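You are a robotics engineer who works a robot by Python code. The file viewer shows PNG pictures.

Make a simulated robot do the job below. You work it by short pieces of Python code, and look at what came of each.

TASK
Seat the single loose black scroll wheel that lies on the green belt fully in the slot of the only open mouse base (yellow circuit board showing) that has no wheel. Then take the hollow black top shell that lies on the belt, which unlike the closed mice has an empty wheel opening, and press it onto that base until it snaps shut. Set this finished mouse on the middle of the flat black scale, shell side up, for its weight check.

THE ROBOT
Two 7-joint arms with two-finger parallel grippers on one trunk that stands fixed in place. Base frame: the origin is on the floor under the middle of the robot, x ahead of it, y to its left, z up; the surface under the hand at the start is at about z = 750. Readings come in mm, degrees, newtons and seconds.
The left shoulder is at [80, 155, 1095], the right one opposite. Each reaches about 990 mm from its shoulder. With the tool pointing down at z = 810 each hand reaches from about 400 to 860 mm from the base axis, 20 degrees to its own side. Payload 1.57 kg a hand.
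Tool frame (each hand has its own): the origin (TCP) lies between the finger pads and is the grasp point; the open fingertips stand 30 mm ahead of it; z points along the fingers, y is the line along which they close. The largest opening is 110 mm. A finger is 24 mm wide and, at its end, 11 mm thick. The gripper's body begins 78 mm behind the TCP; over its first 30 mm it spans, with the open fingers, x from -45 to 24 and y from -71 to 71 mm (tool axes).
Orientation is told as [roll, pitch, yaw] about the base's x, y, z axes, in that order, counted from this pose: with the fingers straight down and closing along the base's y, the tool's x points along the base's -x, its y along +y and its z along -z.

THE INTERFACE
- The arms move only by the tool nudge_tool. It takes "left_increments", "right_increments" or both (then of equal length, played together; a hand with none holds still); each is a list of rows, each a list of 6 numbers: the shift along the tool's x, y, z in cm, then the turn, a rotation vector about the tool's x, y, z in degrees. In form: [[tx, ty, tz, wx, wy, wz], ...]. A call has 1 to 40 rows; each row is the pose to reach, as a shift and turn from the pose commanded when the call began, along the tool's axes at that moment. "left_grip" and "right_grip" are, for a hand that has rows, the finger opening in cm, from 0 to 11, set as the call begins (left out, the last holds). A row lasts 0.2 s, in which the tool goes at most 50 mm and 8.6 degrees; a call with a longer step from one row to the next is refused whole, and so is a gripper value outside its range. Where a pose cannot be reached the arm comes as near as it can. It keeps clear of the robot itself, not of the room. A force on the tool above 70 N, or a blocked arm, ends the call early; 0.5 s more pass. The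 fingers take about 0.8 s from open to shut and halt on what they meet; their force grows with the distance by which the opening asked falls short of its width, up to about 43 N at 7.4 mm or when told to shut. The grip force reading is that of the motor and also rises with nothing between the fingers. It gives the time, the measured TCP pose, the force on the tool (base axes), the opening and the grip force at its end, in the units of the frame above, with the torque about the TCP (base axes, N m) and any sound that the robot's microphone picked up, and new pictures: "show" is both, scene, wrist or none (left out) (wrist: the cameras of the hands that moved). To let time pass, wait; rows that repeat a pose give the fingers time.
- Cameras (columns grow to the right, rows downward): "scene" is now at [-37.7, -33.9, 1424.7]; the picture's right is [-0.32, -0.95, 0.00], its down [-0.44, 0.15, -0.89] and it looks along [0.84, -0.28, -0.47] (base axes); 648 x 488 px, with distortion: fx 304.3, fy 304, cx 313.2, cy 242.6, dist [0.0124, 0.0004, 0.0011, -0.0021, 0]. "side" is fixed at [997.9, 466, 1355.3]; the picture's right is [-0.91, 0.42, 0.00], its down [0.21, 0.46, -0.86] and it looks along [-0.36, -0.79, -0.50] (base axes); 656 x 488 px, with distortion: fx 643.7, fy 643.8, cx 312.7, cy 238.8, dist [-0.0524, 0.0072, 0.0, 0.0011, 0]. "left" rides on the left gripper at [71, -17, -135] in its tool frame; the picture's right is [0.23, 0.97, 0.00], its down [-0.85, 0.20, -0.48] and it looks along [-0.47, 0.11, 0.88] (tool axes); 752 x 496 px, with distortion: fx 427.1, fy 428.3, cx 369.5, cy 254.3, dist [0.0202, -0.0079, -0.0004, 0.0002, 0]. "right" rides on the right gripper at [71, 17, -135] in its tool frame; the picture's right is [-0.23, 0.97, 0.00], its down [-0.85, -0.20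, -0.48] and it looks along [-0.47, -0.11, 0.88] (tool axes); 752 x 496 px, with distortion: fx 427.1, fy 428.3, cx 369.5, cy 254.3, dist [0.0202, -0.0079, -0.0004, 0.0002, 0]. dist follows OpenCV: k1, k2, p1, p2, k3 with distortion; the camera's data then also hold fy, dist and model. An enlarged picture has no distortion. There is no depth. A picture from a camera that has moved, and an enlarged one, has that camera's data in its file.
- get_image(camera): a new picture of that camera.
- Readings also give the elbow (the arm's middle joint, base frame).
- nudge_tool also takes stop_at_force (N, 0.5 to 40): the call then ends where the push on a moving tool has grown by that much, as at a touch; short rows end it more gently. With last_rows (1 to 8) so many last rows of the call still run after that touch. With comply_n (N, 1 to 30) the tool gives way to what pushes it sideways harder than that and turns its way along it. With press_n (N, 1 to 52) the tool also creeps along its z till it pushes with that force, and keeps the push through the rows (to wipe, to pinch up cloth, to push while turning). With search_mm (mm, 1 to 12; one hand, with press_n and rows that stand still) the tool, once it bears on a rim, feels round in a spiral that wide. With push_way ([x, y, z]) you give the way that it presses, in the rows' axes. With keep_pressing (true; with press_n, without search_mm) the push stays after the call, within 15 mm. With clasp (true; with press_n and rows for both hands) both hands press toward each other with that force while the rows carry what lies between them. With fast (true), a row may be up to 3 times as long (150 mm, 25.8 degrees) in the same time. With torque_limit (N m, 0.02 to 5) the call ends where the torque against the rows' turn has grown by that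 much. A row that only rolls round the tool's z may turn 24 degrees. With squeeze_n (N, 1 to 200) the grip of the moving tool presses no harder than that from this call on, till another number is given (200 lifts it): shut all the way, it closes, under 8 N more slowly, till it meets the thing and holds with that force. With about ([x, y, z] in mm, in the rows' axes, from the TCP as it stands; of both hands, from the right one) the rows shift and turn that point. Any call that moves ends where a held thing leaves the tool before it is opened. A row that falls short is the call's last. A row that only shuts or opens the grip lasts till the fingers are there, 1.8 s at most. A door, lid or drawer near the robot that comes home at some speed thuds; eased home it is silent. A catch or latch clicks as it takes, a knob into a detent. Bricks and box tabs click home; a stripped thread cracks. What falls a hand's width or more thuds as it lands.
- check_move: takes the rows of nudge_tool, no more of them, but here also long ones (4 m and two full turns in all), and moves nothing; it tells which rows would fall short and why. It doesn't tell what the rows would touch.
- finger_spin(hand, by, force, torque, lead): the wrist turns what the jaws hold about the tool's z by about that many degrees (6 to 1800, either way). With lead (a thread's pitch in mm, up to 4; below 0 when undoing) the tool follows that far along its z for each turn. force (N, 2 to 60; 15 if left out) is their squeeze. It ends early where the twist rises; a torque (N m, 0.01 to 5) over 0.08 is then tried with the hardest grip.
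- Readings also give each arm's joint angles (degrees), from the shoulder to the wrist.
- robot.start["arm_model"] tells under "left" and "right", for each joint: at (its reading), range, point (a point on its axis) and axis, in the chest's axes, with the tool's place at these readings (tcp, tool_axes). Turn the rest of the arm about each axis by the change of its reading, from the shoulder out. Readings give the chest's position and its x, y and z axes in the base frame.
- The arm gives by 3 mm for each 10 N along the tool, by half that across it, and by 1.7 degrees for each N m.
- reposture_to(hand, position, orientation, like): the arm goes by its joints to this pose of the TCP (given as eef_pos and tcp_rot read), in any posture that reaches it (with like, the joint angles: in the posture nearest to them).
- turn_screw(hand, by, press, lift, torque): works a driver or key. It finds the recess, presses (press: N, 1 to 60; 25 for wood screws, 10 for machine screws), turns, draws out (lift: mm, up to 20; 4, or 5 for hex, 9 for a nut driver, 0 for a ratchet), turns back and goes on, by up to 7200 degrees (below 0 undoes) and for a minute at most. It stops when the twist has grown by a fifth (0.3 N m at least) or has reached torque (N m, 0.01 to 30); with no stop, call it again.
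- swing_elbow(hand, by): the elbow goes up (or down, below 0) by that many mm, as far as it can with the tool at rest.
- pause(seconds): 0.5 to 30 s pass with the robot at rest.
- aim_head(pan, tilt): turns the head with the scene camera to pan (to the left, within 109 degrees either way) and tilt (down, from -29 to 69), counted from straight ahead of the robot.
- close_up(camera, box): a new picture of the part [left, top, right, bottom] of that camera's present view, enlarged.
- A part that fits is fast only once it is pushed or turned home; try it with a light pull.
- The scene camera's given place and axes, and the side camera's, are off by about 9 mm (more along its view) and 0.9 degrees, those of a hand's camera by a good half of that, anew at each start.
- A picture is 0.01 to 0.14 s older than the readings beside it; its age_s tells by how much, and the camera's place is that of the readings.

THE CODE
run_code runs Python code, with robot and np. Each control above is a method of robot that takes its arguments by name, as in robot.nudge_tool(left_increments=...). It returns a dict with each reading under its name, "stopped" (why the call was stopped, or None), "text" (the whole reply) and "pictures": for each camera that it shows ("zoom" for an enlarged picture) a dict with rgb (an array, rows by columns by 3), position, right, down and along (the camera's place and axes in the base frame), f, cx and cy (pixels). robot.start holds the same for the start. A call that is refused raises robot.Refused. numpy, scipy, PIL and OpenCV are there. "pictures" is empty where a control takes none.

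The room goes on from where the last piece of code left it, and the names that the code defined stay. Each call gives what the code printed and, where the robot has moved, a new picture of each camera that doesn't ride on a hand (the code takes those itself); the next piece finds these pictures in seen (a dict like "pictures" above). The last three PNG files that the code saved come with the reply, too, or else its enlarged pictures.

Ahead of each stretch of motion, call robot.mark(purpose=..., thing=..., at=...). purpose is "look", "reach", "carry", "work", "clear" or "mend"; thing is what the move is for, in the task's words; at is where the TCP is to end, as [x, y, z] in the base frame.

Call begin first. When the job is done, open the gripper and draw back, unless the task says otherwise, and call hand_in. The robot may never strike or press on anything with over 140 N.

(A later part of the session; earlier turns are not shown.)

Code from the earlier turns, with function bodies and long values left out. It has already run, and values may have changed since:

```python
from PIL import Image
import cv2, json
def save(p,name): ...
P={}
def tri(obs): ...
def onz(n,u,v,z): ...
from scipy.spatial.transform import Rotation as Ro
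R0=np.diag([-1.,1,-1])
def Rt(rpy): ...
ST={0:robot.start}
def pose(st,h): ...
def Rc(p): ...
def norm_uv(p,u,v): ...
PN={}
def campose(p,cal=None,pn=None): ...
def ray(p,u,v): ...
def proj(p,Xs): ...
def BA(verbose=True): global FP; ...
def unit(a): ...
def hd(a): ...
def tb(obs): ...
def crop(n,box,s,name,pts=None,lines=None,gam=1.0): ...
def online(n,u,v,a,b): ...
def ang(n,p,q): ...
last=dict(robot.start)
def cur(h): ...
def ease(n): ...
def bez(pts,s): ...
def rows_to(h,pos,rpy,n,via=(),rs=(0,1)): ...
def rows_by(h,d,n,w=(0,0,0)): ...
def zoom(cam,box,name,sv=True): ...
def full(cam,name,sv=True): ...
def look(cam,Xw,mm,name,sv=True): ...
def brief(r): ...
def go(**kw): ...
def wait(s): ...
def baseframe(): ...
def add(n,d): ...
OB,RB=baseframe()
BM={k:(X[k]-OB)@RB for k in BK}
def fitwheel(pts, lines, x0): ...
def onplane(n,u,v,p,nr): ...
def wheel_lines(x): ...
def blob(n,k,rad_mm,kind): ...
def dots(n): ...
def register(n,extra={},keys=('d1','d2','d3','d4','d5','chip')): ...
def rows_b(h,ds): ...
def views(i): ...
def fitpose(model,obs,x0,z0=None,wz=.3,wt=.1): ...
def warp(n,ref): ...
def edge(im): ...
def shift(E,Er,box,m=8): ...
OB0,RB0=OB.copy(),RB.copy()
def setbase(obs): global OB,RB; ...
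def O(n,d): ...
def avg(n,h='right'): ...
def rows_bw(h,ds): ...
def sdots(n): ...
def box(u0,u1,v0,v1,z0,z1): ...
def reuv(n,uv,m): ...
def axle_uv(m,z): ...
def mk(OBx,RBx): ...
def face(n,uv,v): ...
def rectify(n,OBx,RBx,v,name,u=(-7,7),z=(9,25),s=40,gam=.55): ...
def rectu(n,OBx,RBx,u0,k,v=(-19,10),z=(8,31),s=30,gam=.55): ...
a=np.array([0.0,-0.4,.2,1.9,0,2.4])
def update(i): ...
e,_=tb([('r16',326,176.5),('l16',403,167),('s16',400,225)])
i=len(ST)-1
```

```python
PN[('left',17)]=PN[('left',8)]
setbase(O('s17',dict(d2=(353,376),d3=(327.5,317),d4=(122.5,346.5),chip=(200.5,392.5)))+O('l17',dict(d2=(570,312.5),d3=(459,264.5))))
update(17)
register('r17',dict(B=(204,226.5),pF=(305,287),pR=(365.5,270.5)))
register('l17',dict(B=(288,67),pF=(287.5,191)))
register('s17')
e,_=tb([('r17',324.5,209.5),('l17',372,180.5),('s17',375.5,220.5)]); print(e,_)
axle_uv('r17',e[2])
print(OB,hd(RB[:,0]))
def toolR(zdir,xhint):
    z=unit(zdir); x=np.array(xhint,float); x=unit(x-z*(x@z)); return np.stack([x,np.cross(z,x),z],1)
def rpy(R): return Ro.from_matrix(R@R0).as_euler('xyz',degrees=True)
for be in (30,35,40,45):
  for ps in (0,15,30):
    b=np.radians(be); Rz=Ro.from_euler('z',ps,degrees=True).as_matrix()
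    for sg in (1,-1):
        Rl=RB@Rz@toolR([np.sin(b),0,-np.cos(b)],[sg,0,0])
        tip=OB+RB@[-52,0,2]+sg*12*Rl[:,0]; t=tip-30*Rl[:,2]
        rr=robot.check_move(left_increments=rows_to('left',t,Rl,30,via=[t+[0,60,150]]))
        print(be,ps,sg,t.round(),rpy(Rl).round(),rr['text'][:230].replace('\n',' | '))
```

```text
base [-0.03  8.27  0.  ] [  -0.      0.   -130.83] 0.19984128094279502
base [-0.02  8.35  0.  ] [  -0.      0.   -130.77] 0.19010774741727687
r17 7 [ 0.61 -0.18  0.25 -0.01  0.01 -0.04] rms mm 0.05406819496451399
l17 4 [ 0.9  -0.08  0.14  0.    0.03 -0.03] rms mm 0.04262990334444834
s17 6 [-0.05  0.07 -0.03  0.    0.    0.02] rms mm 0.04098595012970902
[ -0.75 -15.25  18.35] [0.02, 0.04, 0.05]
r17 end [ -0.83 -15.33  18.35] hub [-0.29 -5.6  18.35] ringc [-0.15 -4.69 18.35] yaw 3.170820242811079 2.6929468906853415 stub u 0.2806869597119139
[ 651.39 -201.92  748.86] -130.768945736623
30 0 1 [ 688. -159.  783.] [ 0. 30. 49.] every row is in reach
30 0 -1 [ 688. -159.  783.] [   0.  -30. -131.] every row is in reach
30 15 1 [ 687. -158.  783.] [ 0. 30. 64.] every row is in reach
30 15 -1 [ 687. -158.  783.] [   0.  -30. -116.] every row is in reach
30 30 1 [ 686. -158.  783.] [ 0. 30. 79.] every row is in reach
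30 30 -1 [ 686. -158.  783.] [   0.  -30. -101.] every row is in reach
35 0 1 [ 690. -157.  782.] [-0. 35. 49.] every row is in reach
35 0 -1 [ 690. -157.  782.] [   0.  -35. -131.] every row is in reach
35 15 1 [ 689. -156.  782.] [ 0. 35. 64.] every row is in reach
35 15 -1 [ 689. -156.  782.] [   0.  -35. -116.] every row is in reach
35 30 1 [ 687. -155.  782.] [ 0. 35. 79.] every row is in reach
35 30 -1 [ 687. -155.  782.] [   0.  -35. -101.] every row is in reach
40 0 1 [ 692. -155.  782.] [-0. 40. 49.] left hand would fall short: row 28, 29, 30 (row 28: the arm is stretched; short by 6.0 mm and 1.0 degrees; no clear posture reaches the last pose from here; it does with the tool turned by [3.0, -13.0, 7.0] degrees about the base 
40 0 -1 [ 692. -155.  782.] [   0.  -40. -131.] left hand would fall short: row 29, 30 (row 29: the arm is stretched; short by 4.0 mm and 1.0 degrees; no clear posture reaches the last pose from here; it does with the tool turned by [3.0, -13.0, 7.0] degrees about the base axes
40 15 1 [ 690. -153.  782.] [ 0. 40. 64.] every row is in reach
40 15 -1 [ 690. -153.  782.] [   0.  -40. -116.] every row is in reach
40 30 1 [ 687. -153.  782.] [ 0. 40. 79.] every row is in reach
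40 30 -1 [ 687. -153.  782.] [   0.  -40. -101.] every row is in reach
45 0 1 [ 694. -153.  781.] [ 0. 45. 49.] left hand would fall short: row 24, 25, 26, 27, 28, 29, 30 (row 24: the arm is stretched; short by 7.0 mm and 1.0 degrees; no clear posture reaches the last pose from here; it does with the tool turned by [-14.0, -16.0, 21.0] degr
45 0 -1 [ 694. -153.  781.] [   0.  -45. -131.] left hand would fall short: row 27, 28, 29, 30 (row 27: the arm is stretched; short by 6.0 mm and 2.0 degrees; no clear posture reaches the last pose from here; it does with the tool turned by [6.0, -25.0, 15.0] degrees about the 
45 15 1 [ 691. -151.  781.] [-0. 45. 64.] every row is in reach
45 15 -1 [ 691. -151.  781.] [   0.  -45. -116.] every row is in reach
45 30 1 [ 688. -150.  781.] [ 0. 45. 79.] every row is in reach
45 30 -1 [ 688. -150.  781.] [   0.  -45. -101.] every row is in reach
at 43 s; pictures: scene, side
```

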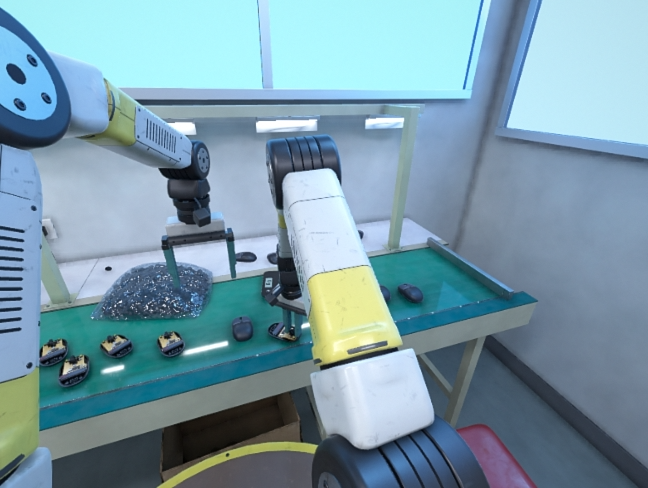

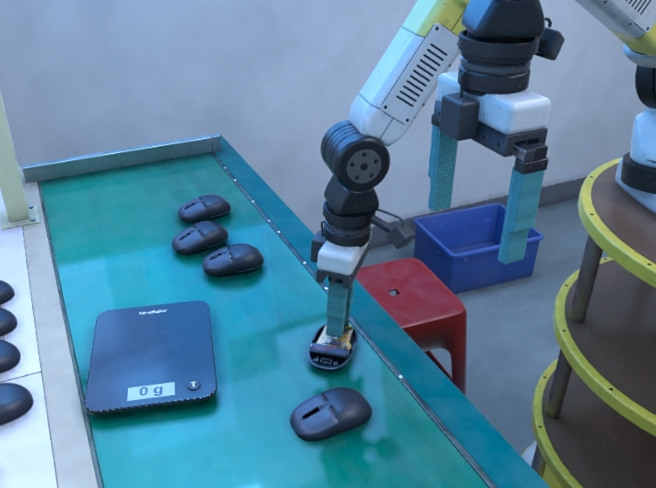

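```python
sch=[(-.15,.05,.5),(-.35,.2,1.2),(-.55,.5,1.8),(-.7,.9,2.3),(-.8,1.3,2.8),(-.9,1.7,3.3),(-1.0,2.1,3.8),(-1.05,2.5,4.2),(-1.1,2.7,4.5),(-1.1,2.7,4.5),(-1.1,2.7,4.5)]
r=go(right_increments=rows_bw('right',[[u,v,-0.05,0,0,y] for u,v,y in sch]),about=[9.5,0,27.7],stop_at_force=5)
i=len(ST)-1; print(i)
views(i)
```

```text
time: 45.7
left_eef_pos: [605.5, 9.3, 1056.0]
left_tcp_rot: [0.1, 0.1, 0.0]
left_ft_force: [-0.5, 0.5, -0.7]
left_mean force: [0.11, -0.27, 0.15]
left_torque: [-0.02, -0.03, 0.0]
left_finger_gap: 109.9
left_grasp_force: 0.1
left_joint angles: [-18.5, 30.1, 0.2, 89.7, -9.9, 63.5, 23.4]
right_eef_pos: [652.7, -203.5, 794.9]
right_tcp_rot: [2.3, -3.0, -38.7]
right_ft_force: [-0.5, 1.0, 2.5]
right_mean force: [-0.94, 1.0, 2.56]
right_torque: [0.04, 0.04, 0.01]
right_finger_gap: 22.0
right_grasp_force: 12.0
right_joint angles: [-4.6, 51.7, -14.7, 95.0, 5.2, 29.6, 29.7]
right joints allow a turn about the tool's z of: [180.0, -250.0]
18
c18 d2 [226.61 275.15] off mm [-0.02 -1.55]
at 46 s; pictures: scene, side, s.png, r.png, l.png
```

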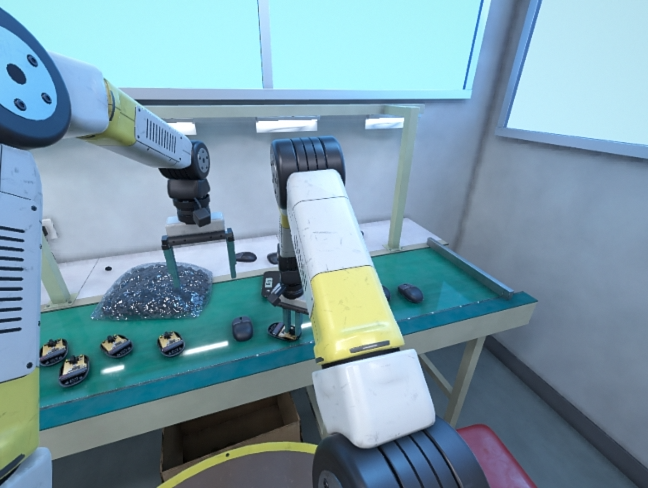

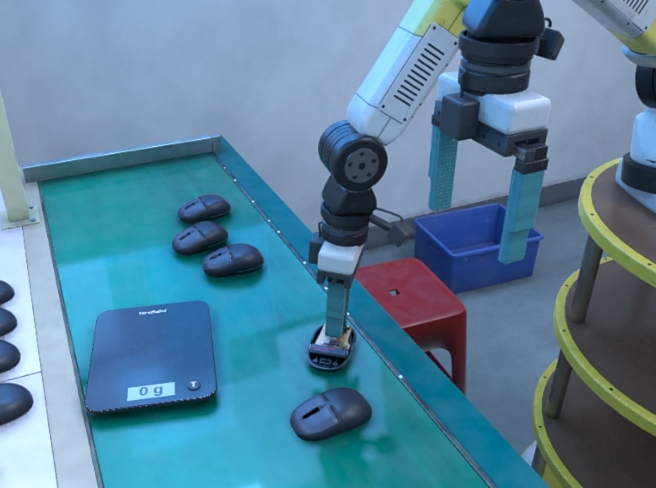

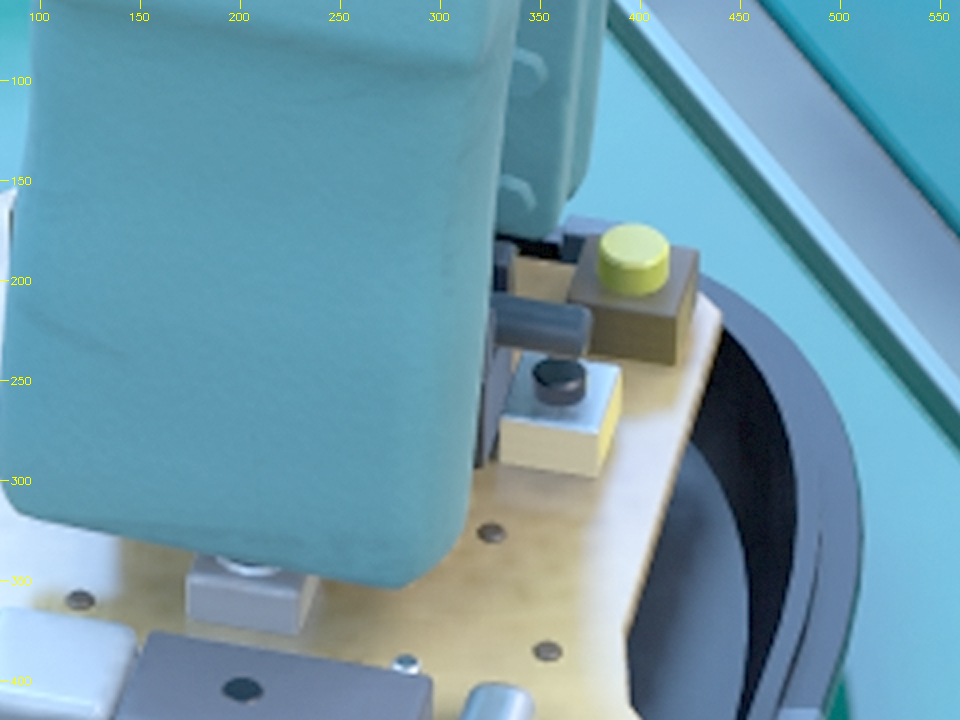

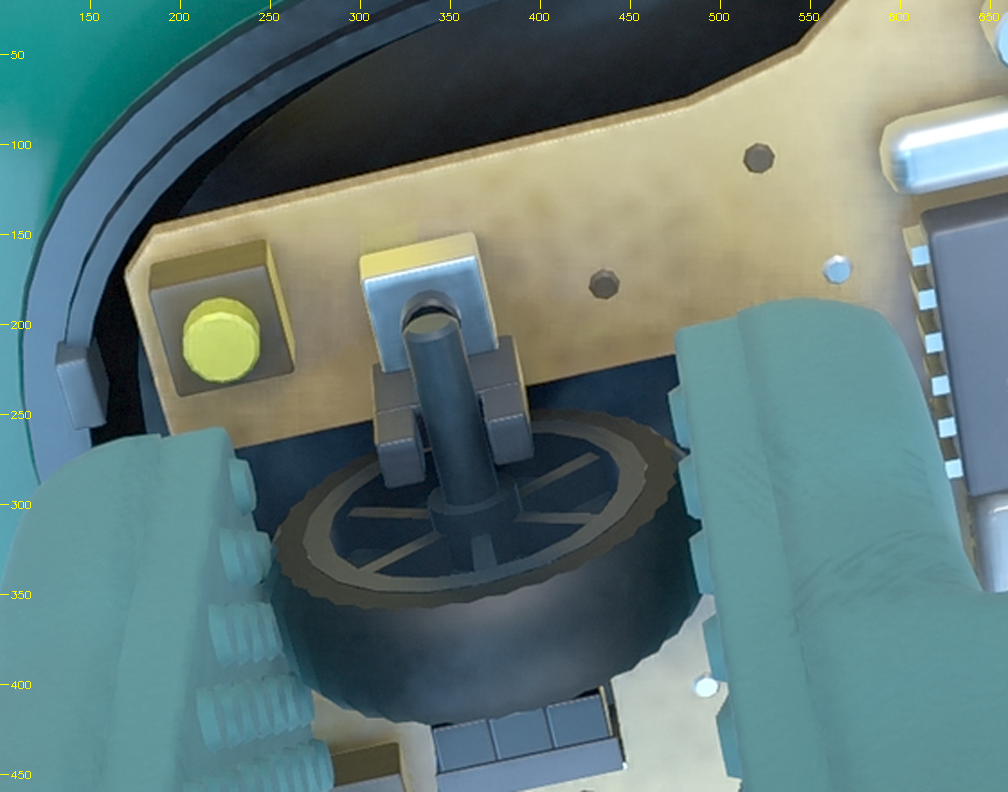

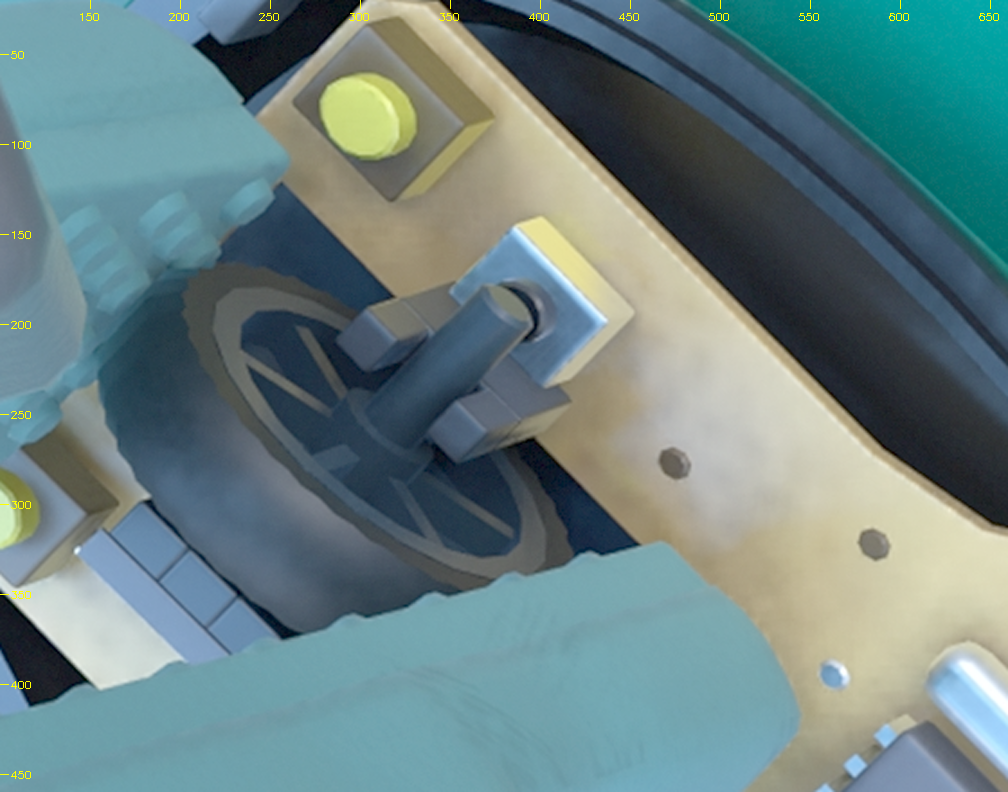

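```python
PN[('left',18)]=PN[('left',8)]
setbase(O('s18',dict(d2=(353.5,385.5),d3=(325.5,326.5),d4=(120,360),chip=(201.5,404.5)))+O('l18',dict(d2=(585.5,322),d3=(475,277))))
register('r18',dict(B=(223,211),pF=(323,277),pR=(384,264)))
register('l18',dict(B=(301,84.5),pF=(304,208)))
register('s18')
e,_=tb([('r18',339,201),('l18',383,190),('s18',371.5,226)]); print(e,_)
axle_uv('r18',e[2])
GB={'fing':(-12,12,-72,72,-78,30),'rail':(-24,24,-71,71,-108,-78),'motor':(-45,-20,-22,22,-130,-78),'house':(-26,26,-58,58,-140,-105),'wrist':(-38,38,-38,38,-290,-135),'cam':(58,98,-2,38,-170,-125),'brk':(30,85,-5,30,-185,-155)}
def gboxes(h,t,R,G=GB):
    out=[]
    for k,(x0,x1,y0,y1,z0,z1) in G.items():
        if h=='left': y0,y1=-y1,-y0
        Wp=lambda *a:t+R@np.array(a,float)
        for z in (z0,z1): out.append([Wp(x0,y0,z),Wp(x1,y0,z),Wp(x1,y1,z),Wp(x0,y1,z),Wp(x0,y0,z)])
        for x in (x0,x1):
            for y in (y0,y1): out.append([Wp(x,y,z0),Wp(x,y,z1)])
    return out
t,R=cur('right')
look('side',t-R[:,2]*130,520,'sg',False); look('scene',t-R[:,2]*110,480,'cg',False); full('left','lg',False)
crop('sg',[120,0,540,489],2,'a',lines=gboxes('right',t,R)); crop('cg',[120,0,540,488],2,'b',lines=gboxes('right',t,R)); crop('lg',[0,0,330,300],3,'c',lines=gboxes('right',t,R))
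```

```text
base [-1.49 10.53  0.  ] [  -0.      0.   -129.37] 0.1736893494391479
r18 6 [ 0.07 -0.61  0.45 -0.01 -0.    0.05] rms mm 0.05723281041525117
l18 4 [ 0.92  0.02  0.08  0.    0.02 -0.01] rms mm 0.029764766287298842
s18 6 [ 0.19  0.13 -0.07  0.01  0.02  0.16] rms mm 0.052441609752490126
[ -0.13 -15.11  18.02] [0.06, 0.09, 0.06]
r18 end [ -0.22 -15.24  18.02] hub [-0.18 -5.48 18.02] ringc [-0.09 -4.57 18.02] yaw 0.21455777584826397 -0.13297189547686109 stub u -0.1754162850575228
at 46 s; pictures: a.png, b.png, c.png
```

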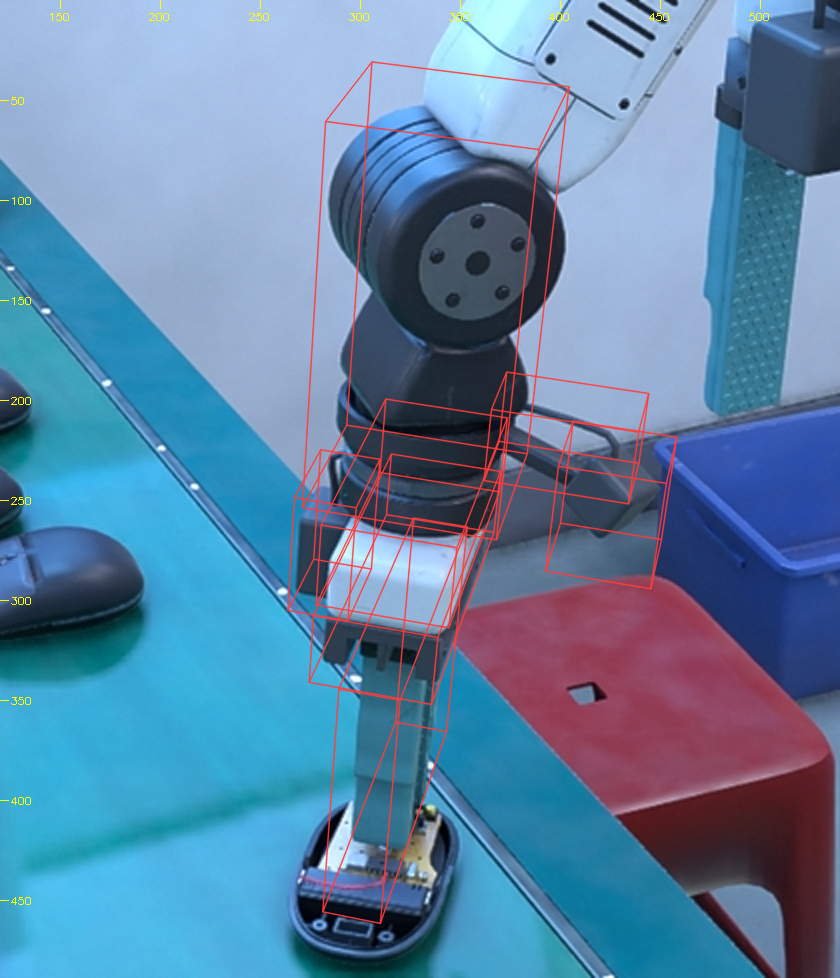

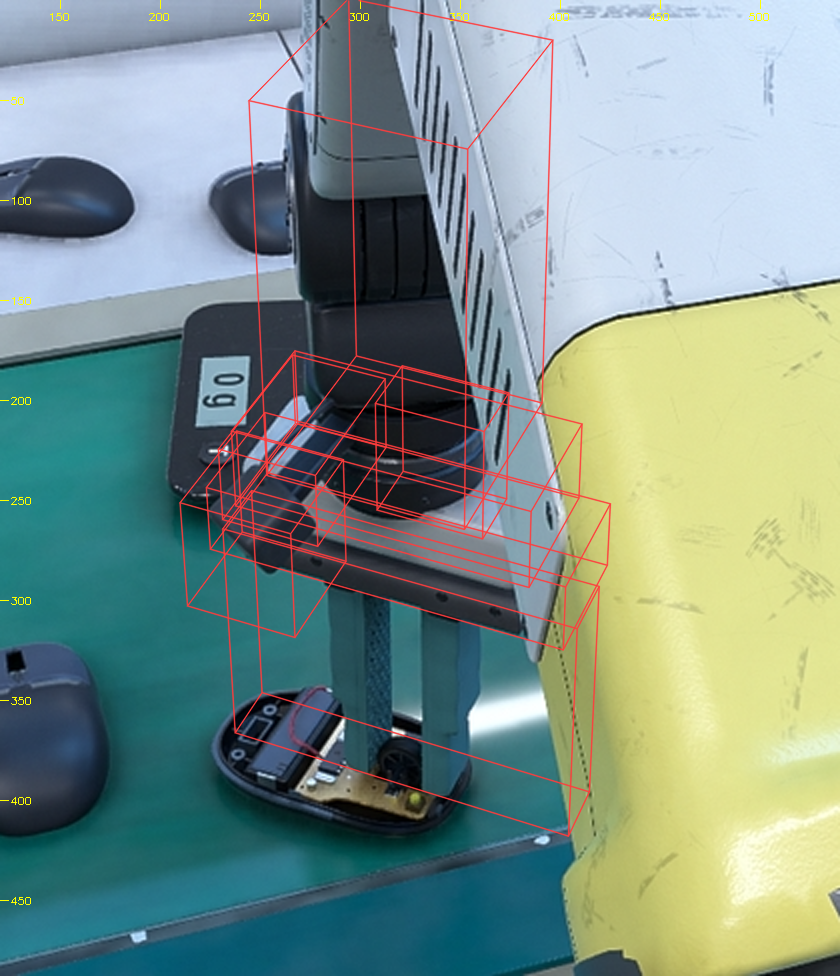

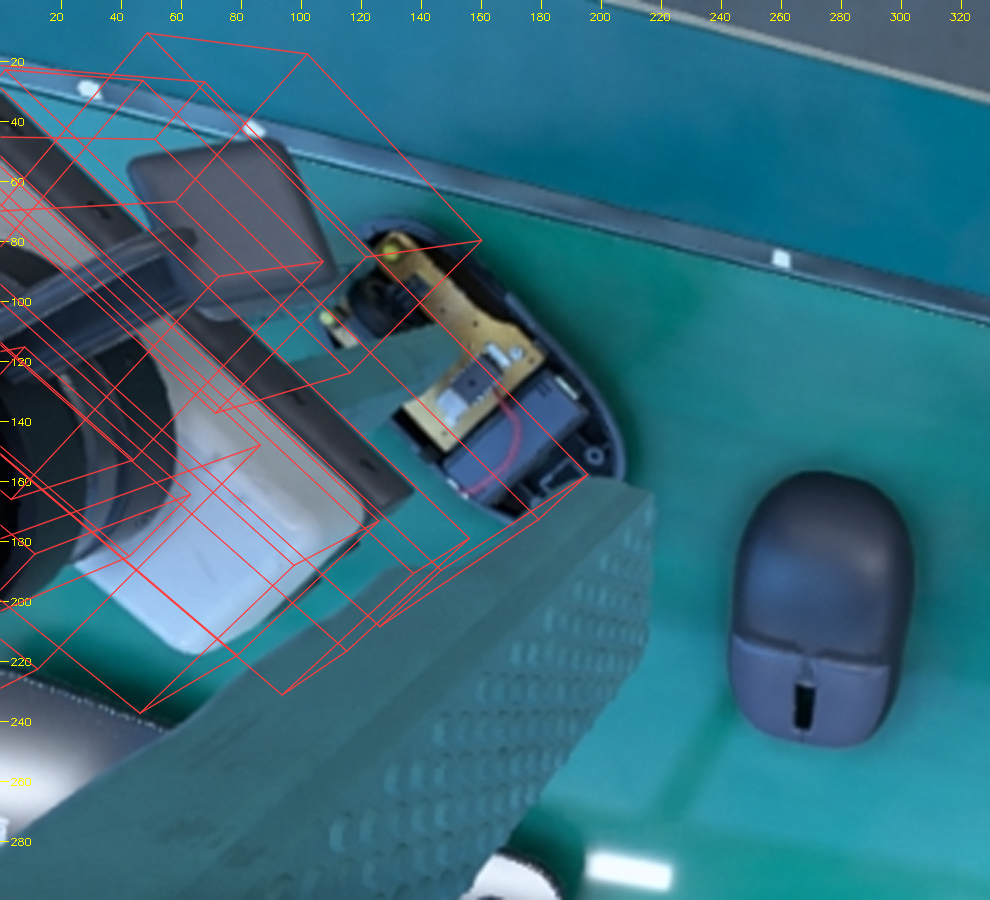

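```python
def recttop(n,OBx,RBx,z,u=(-90,30),v=(-40,40),s=5,gam=.6,step=10):
    uu,vv=np.meshgrid(np.arange(u[0],u[1],1/s),np.arange(v[1],v[0],-1/s))
    q=proj(P[n],OBx+np.stack([uu.ravel(),vv.ravel(),np.full(uu.size,z)],1)@RBx.T).astype(np.float32)
    im=cv2.remap(np.asarray(P[n]['rgb']).astype(np.uint8),q[:,0].reshape(uu.shape),q[:,1].reshape(uu.shape),cv2.INTER_CUBIC)
    im=(255*(im/255.)**gam).astype(np.uint8)
    for a in range(int(np.ceil(u[0]/step)*step),int(u[1]),step):
        cv2.putText(im,str(a),(int((a-u[0])*s)-10,12),0,.4,(255,0,0),1)
        for b in range(int(np.ceil(v[0]/step)*step),int(v[1]),step): cv2.circle(im,(int((a-u[0])*s),int((v[1]-b)*s)),1,(255,0,0),-1)
    for b in range(int(np.ceil(v[0]/step)*step),int(v[1]),step): cv2.putText(im,str(b),(2,int((v[1]-b)*s)+4),0,.4,(255,0,0),1)
    return im
ims=[recttop(n,OB0,RB0,10) for n in ['lb','rb','sb','cb']]
Image.fromarray(np.vstack([np.hstack(ims[:2]),np.hstack(ims[2:])])).save('a.png')
def tb0(obs): x,e=tri(obs); return (x-OB0)@RB0,e
print('rim step',tb0([('lb',418,166),('rb',475,104),('sb',501,255),('cb',283,349)]))
print('clip',tb0([('lb',480,303),('rb',576,220),('sb',427,316),('cb',186,273)]))
print('batt',tb0([('lb',450,299),('rb',541,233),('sb',406,293),('cb',211,262)]))
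```

```text
rim step (array([-18.11, -32.16,   9.89]), [0.76, 0.32, 0.32, 0.81])
clip (array([-48.9 , -27.03,  16.51]), [0.25, 0.12, 0.01, 0.17])
batt (array([-44.88, -21.57,  17.23]), [0.68, 0.28, 0.35, 0.36])
at 46 s; pictures: a.png
```

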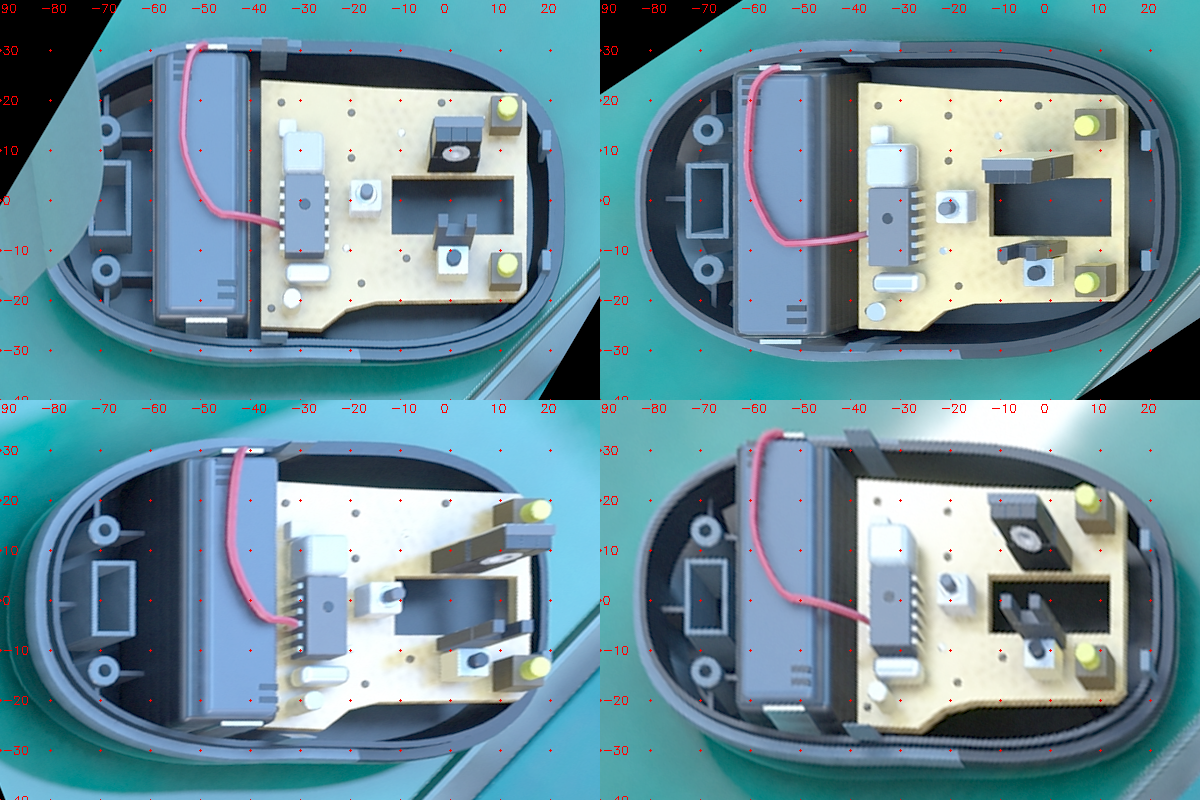

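```python
from scipy.spatial import cKDTree
GB={'rail':(-24,24,-64,64,-108,-78),'motor':(-45,-20,-22,22,-130,-78),'house':(-26,26,-57,57,-140,-105),'wrist':(-36,36,-36,36,-205,-135),'j6':(-48,48,-48,48,-290,-200),'cam':(60,95,0,36,-165,-128),'brk':(30,80,0,25,-180,-155)}
def gpts(h,t,R,gap):
    G=dict(GB); G['f1']=(-12,12,gap/2,gap/2+16,-80,30); G['f2']=(-12,12,-gap/2-16,-gap/2,-80,30); out=[];nm=[]
    for k,(x0,x1,y0,y1,z0,z1) in G.items():
        if h=='left': y0,y1=-y1,-y0
        g=np.stack(np.meshgrid(*[np.linspace(a,b,int((b-a)/5)+2) for a,b in((x0,x1),(y0,y1),(z0,z1))]),-1).reshape(-1,3); out.append(g); nm+=[k]*len(g)
    return t+np.vstack(out)@R.T,nm
def clear(h,rows,gap,ogap):
    oh='right' if h=='left' else 'left'; t,R=cur(oh); Q,qn=gpts(oh,t,R,ogap); T=cKDTree(Q); p0,Ra=cur(h); out=[]
    w=t-R[:,2]*243; el=np.array(last[oh+'_elbow']); fa=cKDTree([w+(el-w)*s for s in np.linspace(0,1,40)])
    for rw in rows:
        A,an=gpts(h,p0+Ra@np.array(rw[:3])*10,Ra@Ro.from_rotvec(np.radians(rw[3:])).as_matrix(),gap)
        d,j=T.query(A); k=d.argmin(); out.append((round(d[k]),an[k],qn[j[k]],round(fa.query(A)[0].min()-60),round(A[:,2].min()-OB[2])))
    return out
hw=np.array([(-83,0),(-80,11.5),(-75,19),(-70,23.5),(-65,26.5),(-60,28.7),(-55,30.2),(-50,31.2),(-45,31.8),(-40,32),(-35,32),(-30,31.9),(-20,31.7)])
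be,ps=np.radians(40),10
Rz=Ro.from_euler('z',ps,degrees=True).as_matrix(); Rlb=Rz@toolR([np.sin(be),0,-np.cos(be)],[1,0,0])
tb_=np.array([-50,0,2.0])+12*Rlb[:,0]-30*Rlb[:,2]
uu=np.arange(-80,-20,.25); ys=[]
for sg in (1,-1):
    q=(np.stack([uu,sg*np.interp(uu,*hw.T),np.full(len(uu),8.5)],1)-tb_)@Rlb; m=(abs(q[:,0])<12)&(q[:,2]<30); k=np.argmax(abs(q[m,1])); ys.append(q[m,1][k]); print(sg,uu[m][[0,-1]],uu[m][k],q[m][k])
tb_=tb_+Rlb[:,1]*np.mean(ys); Rl=RB@Rlb; tl=OB+RB@tb_; print(tb_,tl,rpy(Rl))
pre=tl-Rl[:,2]*28
rowsL=rows_to('left',pre,Rl,20,via=[[680,20,1000],pre-Rl[:,2]*110],rs=(0,.8))
print(robot.check_move(left_increments=rowsL+rows_to('left',tl,Rl,1))['text'])
for c in clear('left',rowsL+rows_to('left',tl,Rl,1),82,22): print(c)
```

```text
1 [-60.5  -47.75] -50.0 [ -3.67 -30.73  28.5 ]
-1 [-50.  -36.5] -36.5 [-1.89 33.86 29.99]
[-59.67  -3.29  32.69] [ 689.25 -154.27  781.56] [-0.   40.   60.63]
every row is in reach
(89, 'f1', 'j6', 81, 276)
(89, 'f1', 'j6', 83, 271)
(88, 'f1', 'j6', 86, 264)
(86, 'f1', 'j6', 90, 254)
(82, 'f1', 'j6', 92, 242)
(79, 'f1', 'j6', 91, 227)
(80, 'f1', 'j6', 91, 211)
(77, 'f1', 'house', 94, 193)
(71, 'f1', 'house', 97, 174)
(64, 'f1', 'rail', 93, 155)
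(58, 'f1', 'rail', 88, 135)
(52, 'f1', 'rail', 84, 116)
(46, 'f1', 'rail', 81, 97)
(48, 'f1', 'rail', 76, 80)
(48, 'f2', 'rail', 72, 64)
(47, 'f2', 'rail', 68, 51)
(44, 'f2', 'f1', 66, 39)
(38, 'f2', 'f1', 64, 31)
(35, 'f2', 'f1', 64, 25)
(34, 'f2', 'f1', 64, 23)
(20, 'cam', 'house', 64, 2)
at 46 s; pictures: scene, side
```

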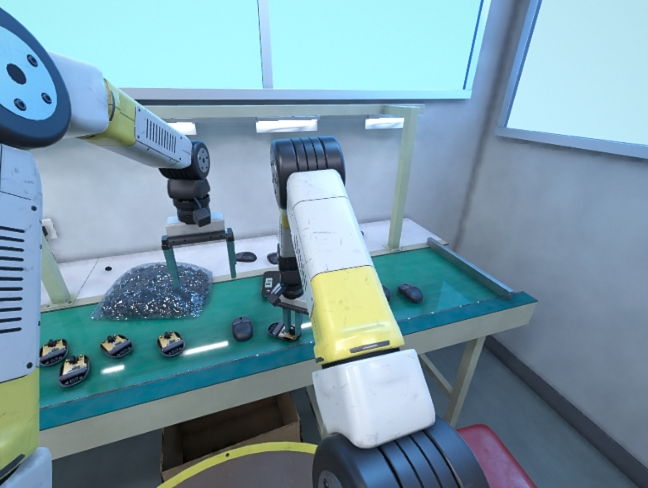

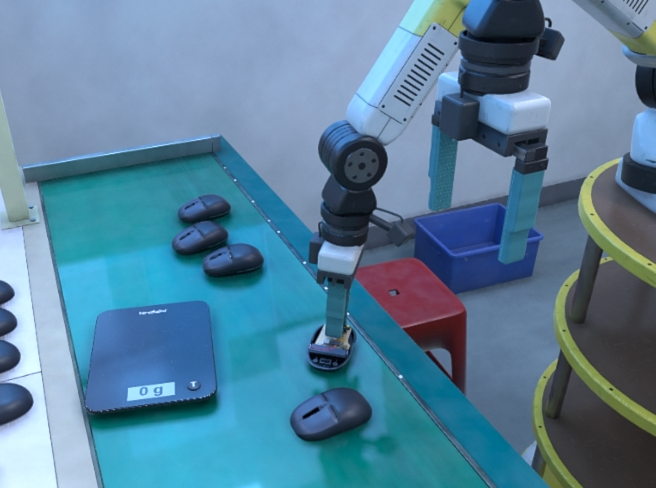

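```python
robot.mark(purpose='reach',thing='open mouse base, to hold it steady while the wheel is pushed home',at=[float(v) for v in tl.round(1)])
rr=rows_b('right',[np.array([0,-.6,.6])*min(1,(k+1)/3) for k in range(20)])
r=go(left_increments=rowsL,left_grip=8.2,right_increments=rr)
i=len(ST)-1; print(i)
c=OB+RB@[-40,0,12]
look('left',c,150,f'l{i}'); look('right',c,150,f'r{i}'); look('scene',c+[0,0,20],220,f'c{i}')
```

```text
time: 50.6
left_eef_pos: [698.3, -137.4, 804.5]
left_tcp_rot: [0.0, 39.9, 60.6]
left_ft_force: [0.0, 0.5, 0.2]
left_torque: [0.02, -0.01, -0.01]
left_finger_gap: 81.7
left_grasp_force: 0.1
left_joint angles: [-9.8, 79.1, 4.2, 44.6, 26.0, 72.5, 61.8]
right_eef_pos: [652.6, -203.5, 795.2]
right_tcp_rot: [2.3, -3.2, -38.6]
right_ft_force: [0.5, 0.8, -0.3]
right_torque: [0.01, 0.04, -0.03]
right_finger_gap: 22.0
right_grasp_force: 12.4
right_joint angles: [-4.6, 51.5, -14.8, 95.3, 5.2, 29.4, 29.7]
left joints allow a turn about the tool's z of: [250.0, -120.0]
right joints allow a turn about the tool's z of: [180.0, -250.0]
19
at 51 s; pictures: scene, side, l19.png, r19.png, c19.png
```

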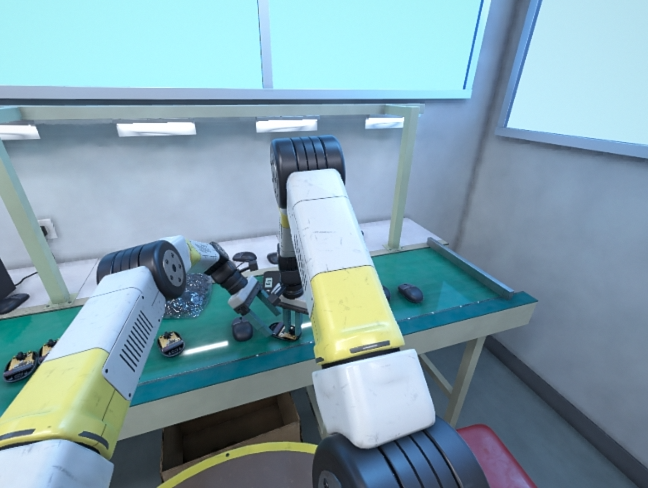

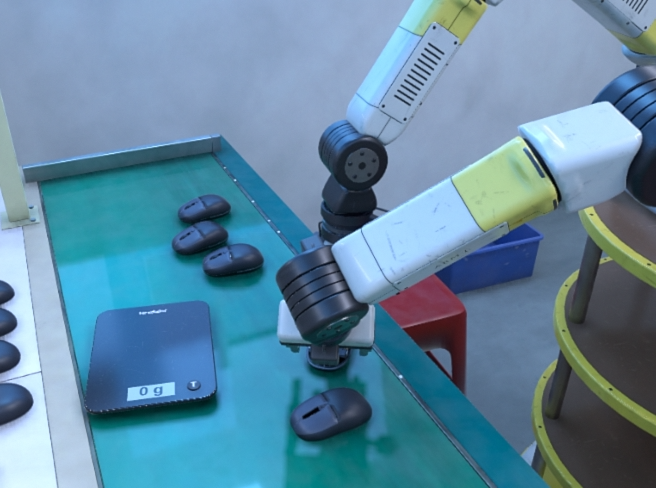

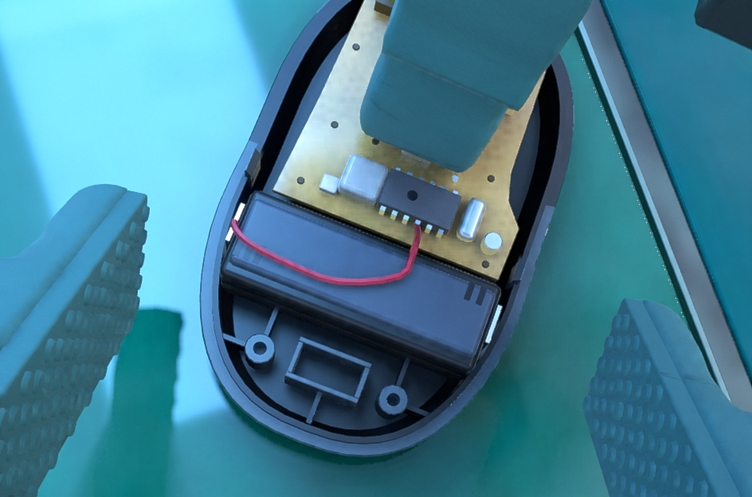

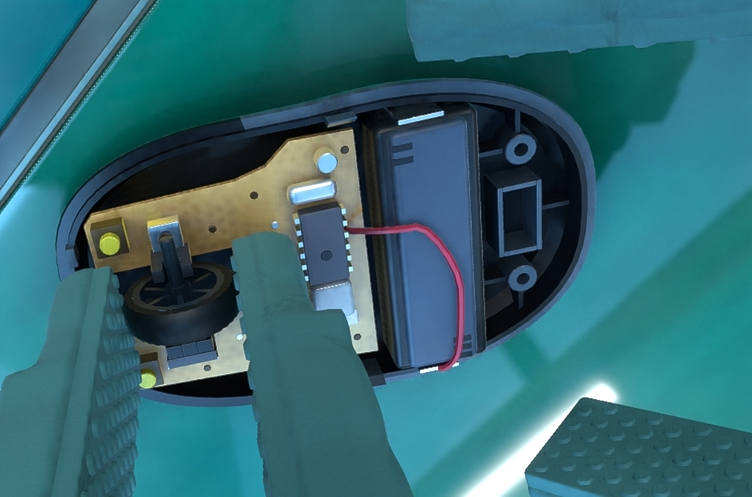

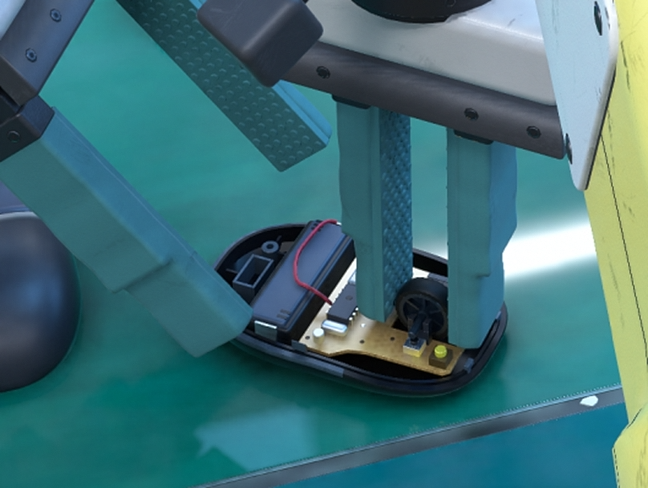

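```python
for n in ['l19','r19','c19']: dots(n)
print(proj(P['c19'],OB+np.array([BM[k] for k in ['B','bF','postE']])@RB.T))
register('l19',dict(postE=(260,349),postF=(393,400),chip=(412,195),d5=(300,180),d1=(356,47)))
register('r19',dict(postE=(522,278),postF=(520,149),chip=(326,255),B=(109,244),d2=(254,195),d3=(212,229),d1=(207,368),d5=(357,336)))
t,R=cur('left')
for ob,loc in [([('l19',148,195),('r19',525,470),('c19',326,144)],[11.6,-41.6,29.9]),([('l19',139,303),('r19',583,397),('c19',279,172)],[-11.6,-41.6,29.9])]:
    print(tb(ob),(t+R@loc-OB)@RB)
def tcp_from_cam(n):
    p=P[n]; h=p['cam']; o,Rcam=campose(p); o0,R0c=campose(p,None,{}); t,R=pose(p['st'],h)
    t=p['position']-R@np.array([71,17 if h=='right' else -17,-135]); D=Rcam@R0c.T
    return o+D@(t-o0),D@R
print('tcp read',(t-OB)@RB,'cam',(tcp_from_cam('l19')[0]-OB)@RB,'plan',(pre-OB)@RB)
```

```text
l19 d1 [355.86  46.7 ] off mm [ 0.51 -1.25]
l19 d5 [334.05 124.17] off mm [ 0.52 -1.44]
r19 d1 [206.67 367.52] off mm [-0.21  0.95]
r19 d2 [253.57 195.04] off mm [-0.    0.81]
r19 d3 [212.08 228.97] off mm [-0.09  0.9 ]
r19 chip [325.85 255.23] off mm [0.05 0.89]
c19 d2 [361.64 341.09] off mm [ 0.19 -0.18]
c19 d3 [392.2 338. ] off mm [ 0.26 -0.19]
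c19 chip [350.56 298.11] off mm [0.83 0.24]
[[439.52 349.86]
 [413.45 339.63]
 [269.23 246.35]]
l19 5 [ 0.02  1.06 -3.04  0.23 -0.07  2.37] rms mm 3.6423256693348494
r19 8 [-1.07 -0.97  2.85  0.26 -0.24  1.67] rms mm 3.24149814836033
(array([-54.76,  37.19,  41.67]), [1.11, 1.32, 1.67]) [-58.    38.83  40.14]
(array([-71.1 ,  33.97,  27.97]), [2.62, 0.64, 2.89]) [-75.53  35.75  25.26]
tcp read [-78.45  -7.    55.64] cam [-77.8   -7.74  58.5 ] plan [-77.39  -6.42  54.14]
at 51 s; pictures: none, as the robot has not moved
```

```python
PN.pop(('left',19));PN.pop(('right',19))
register('l19',dict(postE=(260,349),postF=(393,400),chip=(412,195),d5=(334,124.2),d1=(355.9,46.7),d2=(491,178)))
register('r19',dict(postE=(522,278),postF=(520,149),B=(109,244)))
register('c19',dict(B=(440,349.5),postE=(271,246)),keys=('d2','d3'))
t,R=cur('left')
for ob,loc in [([('l19',148,195),('r19',525,470),('c19',326,144)],[11.6,-41.6,29.9]),([('l19',139,303),('r19',583,397),('c19',279,172)],[-11.6,-41.6,29.9])]:
    print(tb(ob),(t+R@loc-OB)@RB)
print('tcp read',(t-OB)@RB,'cam',(tcp_from_cam('l19')[0]-OB)@RB,'plan',(pre-OB)@RB)
BM['d6']=tb([('l19',300,180),('r19',357,336)])[0]; BM['d7']=tb([('l19',485,265),('r19',344,149)])[0]; print(BM['d6'],BM['d7'])
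```

```text
l19 6 [-0.51  1.7  -0.81  0.   -0.02  0.15] rms mm 0.09201172448469387
r19 7 [ 0.17 -0.94  0.92 -0.   -0.01 -0.02] rms mm 0.06498689749793854
c19 4 [ 0.34 -0.04 -0.35  0.   -0.07 -0.1 ] rms mm 0.10423625493331319
(array([-57.52,  37.87,  40.23]), [0.21, 0.41, 0.24]) [-58.    38.83  40.14]
(array([-73.64,  33.86,  26.92]), [1.75, 0.61, 1.21]) [-75.53  35.75  25.26]
tcp read [-78.45  -7.    55.64] cam [-78.74  -8.13  56.03] plan [-77.39  -6.42  54.14]
[-33.94  19.01  10.83] [-36.   -21.96  10.5 ]
at 51 s; pictures: none, as the robot has not moved
```

```python
r=go(left_increments=rows_by('left',RB@np.array([18.5,4.5,-22.6]),7),stop_at_force=6)
i=len(ST)-1; print(i)
c=OB+RB@[-40,0,12]
look('left',c,130,f'l{i}'); look('right',c,150,f'r{i}'); look('scene',c+[0,0,10],170,f'c{i}')
KD=('d1','d2','d3','d4','d5','d6','d7','chip')
register(f'l{i}',keys=KD); register(f'r{i}',keys=KD)
t,R=cur('left'); print('tcp read',(t-OB)@RB,'cam',(tcp_from_cam(f'l{i}')[0]-OB)@RB,'plan',tb_)
```

```text
time: 52.6
left_eef_pos: [689.0, -156.0, 783.0]
left_tcp_rot: [0.0, 39.9, 60.6]
left_ft_force: [0.2, -0.4, -0.2]
left_torque: [0.0, 0.01, -0.02]
left_finger_gap: 81.7
left_grasp_force: 0.1
left_joint angles: [-10.9, 81.2, 4.5, 44.6, 26.3, 70.2, 61.7]
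right_eef_pos: [652.7, -203.6, 795.2]
right_tcp_rot: [2.3, -3.2, -38.6]
right_ft_force: [-0.1, 0.3, 0.1]
right_torque: [-0.02, 0.05, -0.02]
right_finger_gap: 22.0
right_grasp_force: 12.4
right_joint angles: [-4.6, 51.5, -14.8, 95.3, 5.2, 29.4, 29.7]
left joints allow a turn about the tool's z of: [250.0, -120.0]
20
code28:13: RuntimeWarning: Mean of empty slice.
  s=least_squares(f,np.zeros(6)); PN[key]=s.x; print(n,len(obs),s.x,'rms mm',np.sqrt((s.fun[:-6]**2).mean())*.08)
numpy/_core/_methods.py:144: RuntimeWarning: invalid value encountered in scalar divide
  ret = ret.dtype.type(ret / rcount)
l20 0 [0. 0. 0. 0. 0. 0.] rms mm nan
r20 6 [-0.03 -1.08  0.77  0.03 -0.01  0.25] rms mm 0.20370349390195294
tcp read [-58.17  -2.39  34.14] cam [-57.75  -2.67  34.03] plan [-59.67  -3.29  32.69]
at 53 s; pictures: scene, side, l20.png, r20.png, c20.png
```

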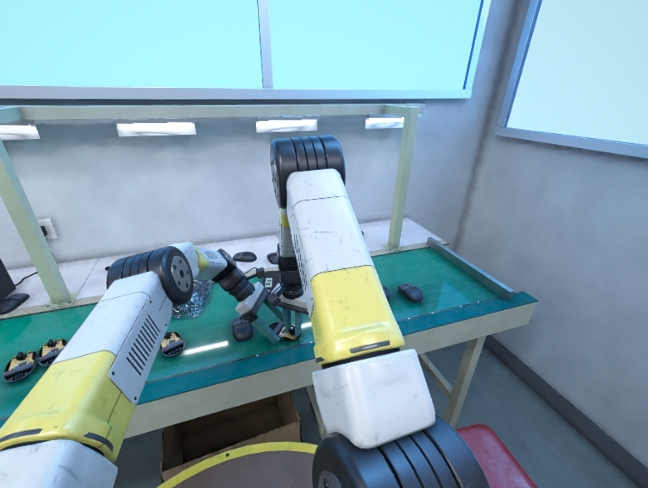

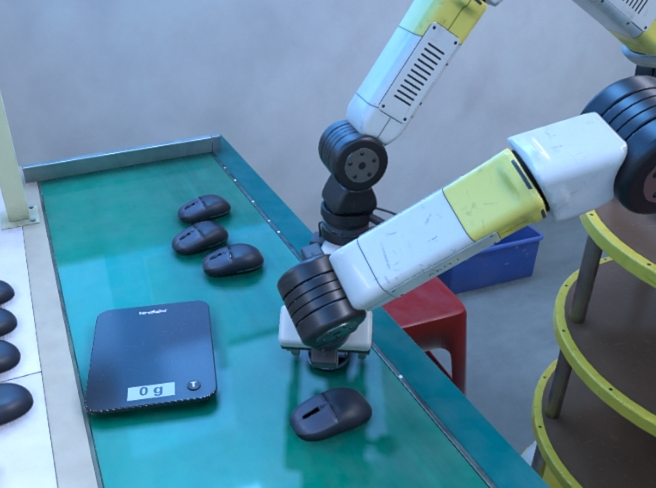

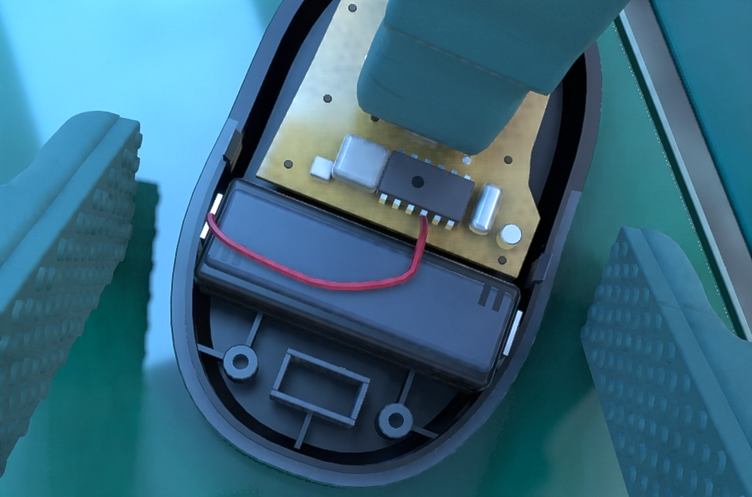

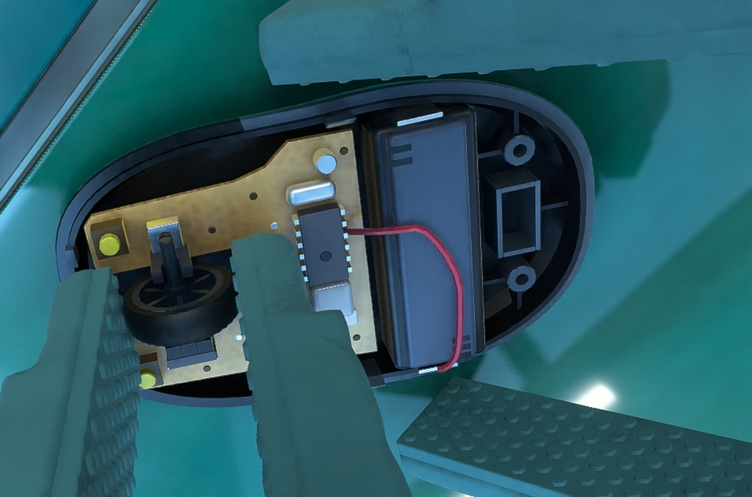

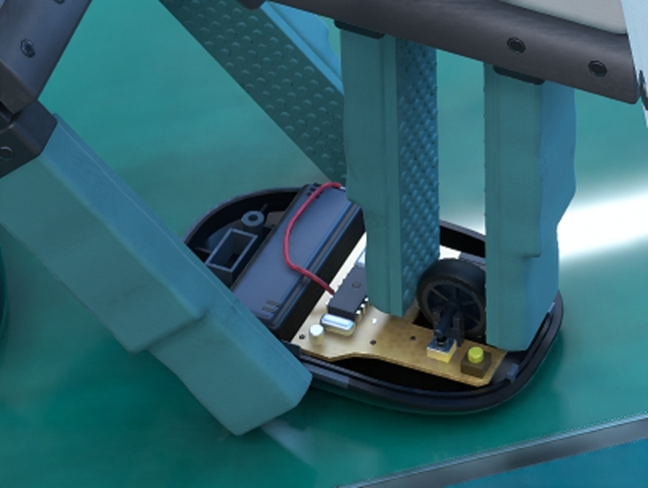

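```python
register('l20',dict(postE=(239,362),postF=(395,420),chip=(417.5,181.5),d5=(327,99),d1=(352,8),d2=(508,160),d6=(288,164),d7=(502,260)))
register('r20',dict(postE=(521,279),postF=(519,150),B=(109,245)))
tc,Rc_=tcp_from_cam('l20'); tcb=(tc-OB)@RB; Rcb=RB.T@Rc_; print(tcb)
print(tb([('l20',141,122),('r20',397,442)]),tcb+Rcb@[11.6,-41.6,29.9]); print(tb([('l20',623,225),('r20',270,84),('c20',312,374)]),tcb+Rcb@[11.6,41.6,29.9])
for sg in (1,-1):
    q=(np.stack([uu,sg*np.interp(uu,*hw.T),np.full(len(uu),8.5)],1)-tcb)@Rcb; m=(abs(q[:,0])<12)&(q[:,2]<30); k=np.argmax(abs(q[m,1])); print(sg,uu[m][[0,-1]],uu[m][k],q[m][k])
```

```text
l20 8 [-0.35  2.54 -0.32  0.   -0.02  0.08] rms mm 0.10868275525215092
r20 8 [ 0.11 -1.    1.    0.02 -0.02  0.04] rms mm 0.21446144203625117
[-60.27  -3.18  33.82]
(array([-38.62,  43.07,  17.58]), [0.03, 0.03]) [-39.76  42.64  18.36]
(array([-23.89, -39.11,  17.54]), [0.15, 0.3, 0.2]) [-25.46 -39.32  18.3 ]
1 [-60.   -49.75] -50.0 [ -3.96 -32.08  29.72]
-1 [-49.75 -38.5 ] -38.5 [-3.58 32.15 29.99]
at 53 s; pictures: none, as the robot has not moved
```

```python
r=go(left_increments=rows_b('left',[[0.3,0,-.8]]*7),left_grip=0,squeeze_n=20)
i=len(ST)-1; print(i)
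c=OB+RB@[-40,0,12]
look('left',c,130,f'l{i}'); look('right',OB+RB@[-3,-6,16],70,f'r{i}',False); look('scene',c+[0,0,10],170,f'c{i}')
crop(f'r{i}',[100,20,660,460],1.8,'r',gam=.65)
for n in 'lrc': dots(f'{n}{i}')
```

```text
time: 55.2
left_eef_pos: [689.2, -154.6, 782.3]
left_tcp_rot: [0.0, 39.9, 60.3]
left_ft_force: [-0.7, 2.7, 0.5]
left_mean force: [-0.59, 2.95, 0.1]
left_torque: [0.02, 0.0, -0.17]
left_finger_gap: 64.2
left_grasp_force: 20.4
left_joint angles: [-10.9, 81.5, 4.5, 44.1, 26.1, 70.6, 61.6]
right_eef_pos: [652.8, -204.0, 795.3]
right_tcp_rot: [2.2, -3.2, -38.7]
right_ft_force: [1.5, -2.5, -0.2]
right_mean force: [0.66, -2.76, 0.04]
right_torque: [-0.1, -0.06, 0.03]
right_finger_gap: 22.0
right_grasp_force: 12.7
right_joint angles: [-4.7, 51.5, -14.9, 95.3, 5.1, 29.4, 29.7]
left joints allow a turn about the tool's z of: [250.0, -120.0]
21
r21 d2 [512.04  94.8 ] off mm [0.43 0.9 ]
r21 d3 [429.84 167.58] off mm [0.74 1.24]
at 55 s; pictures: scene, side, l21.png, c21.png, r.png
```

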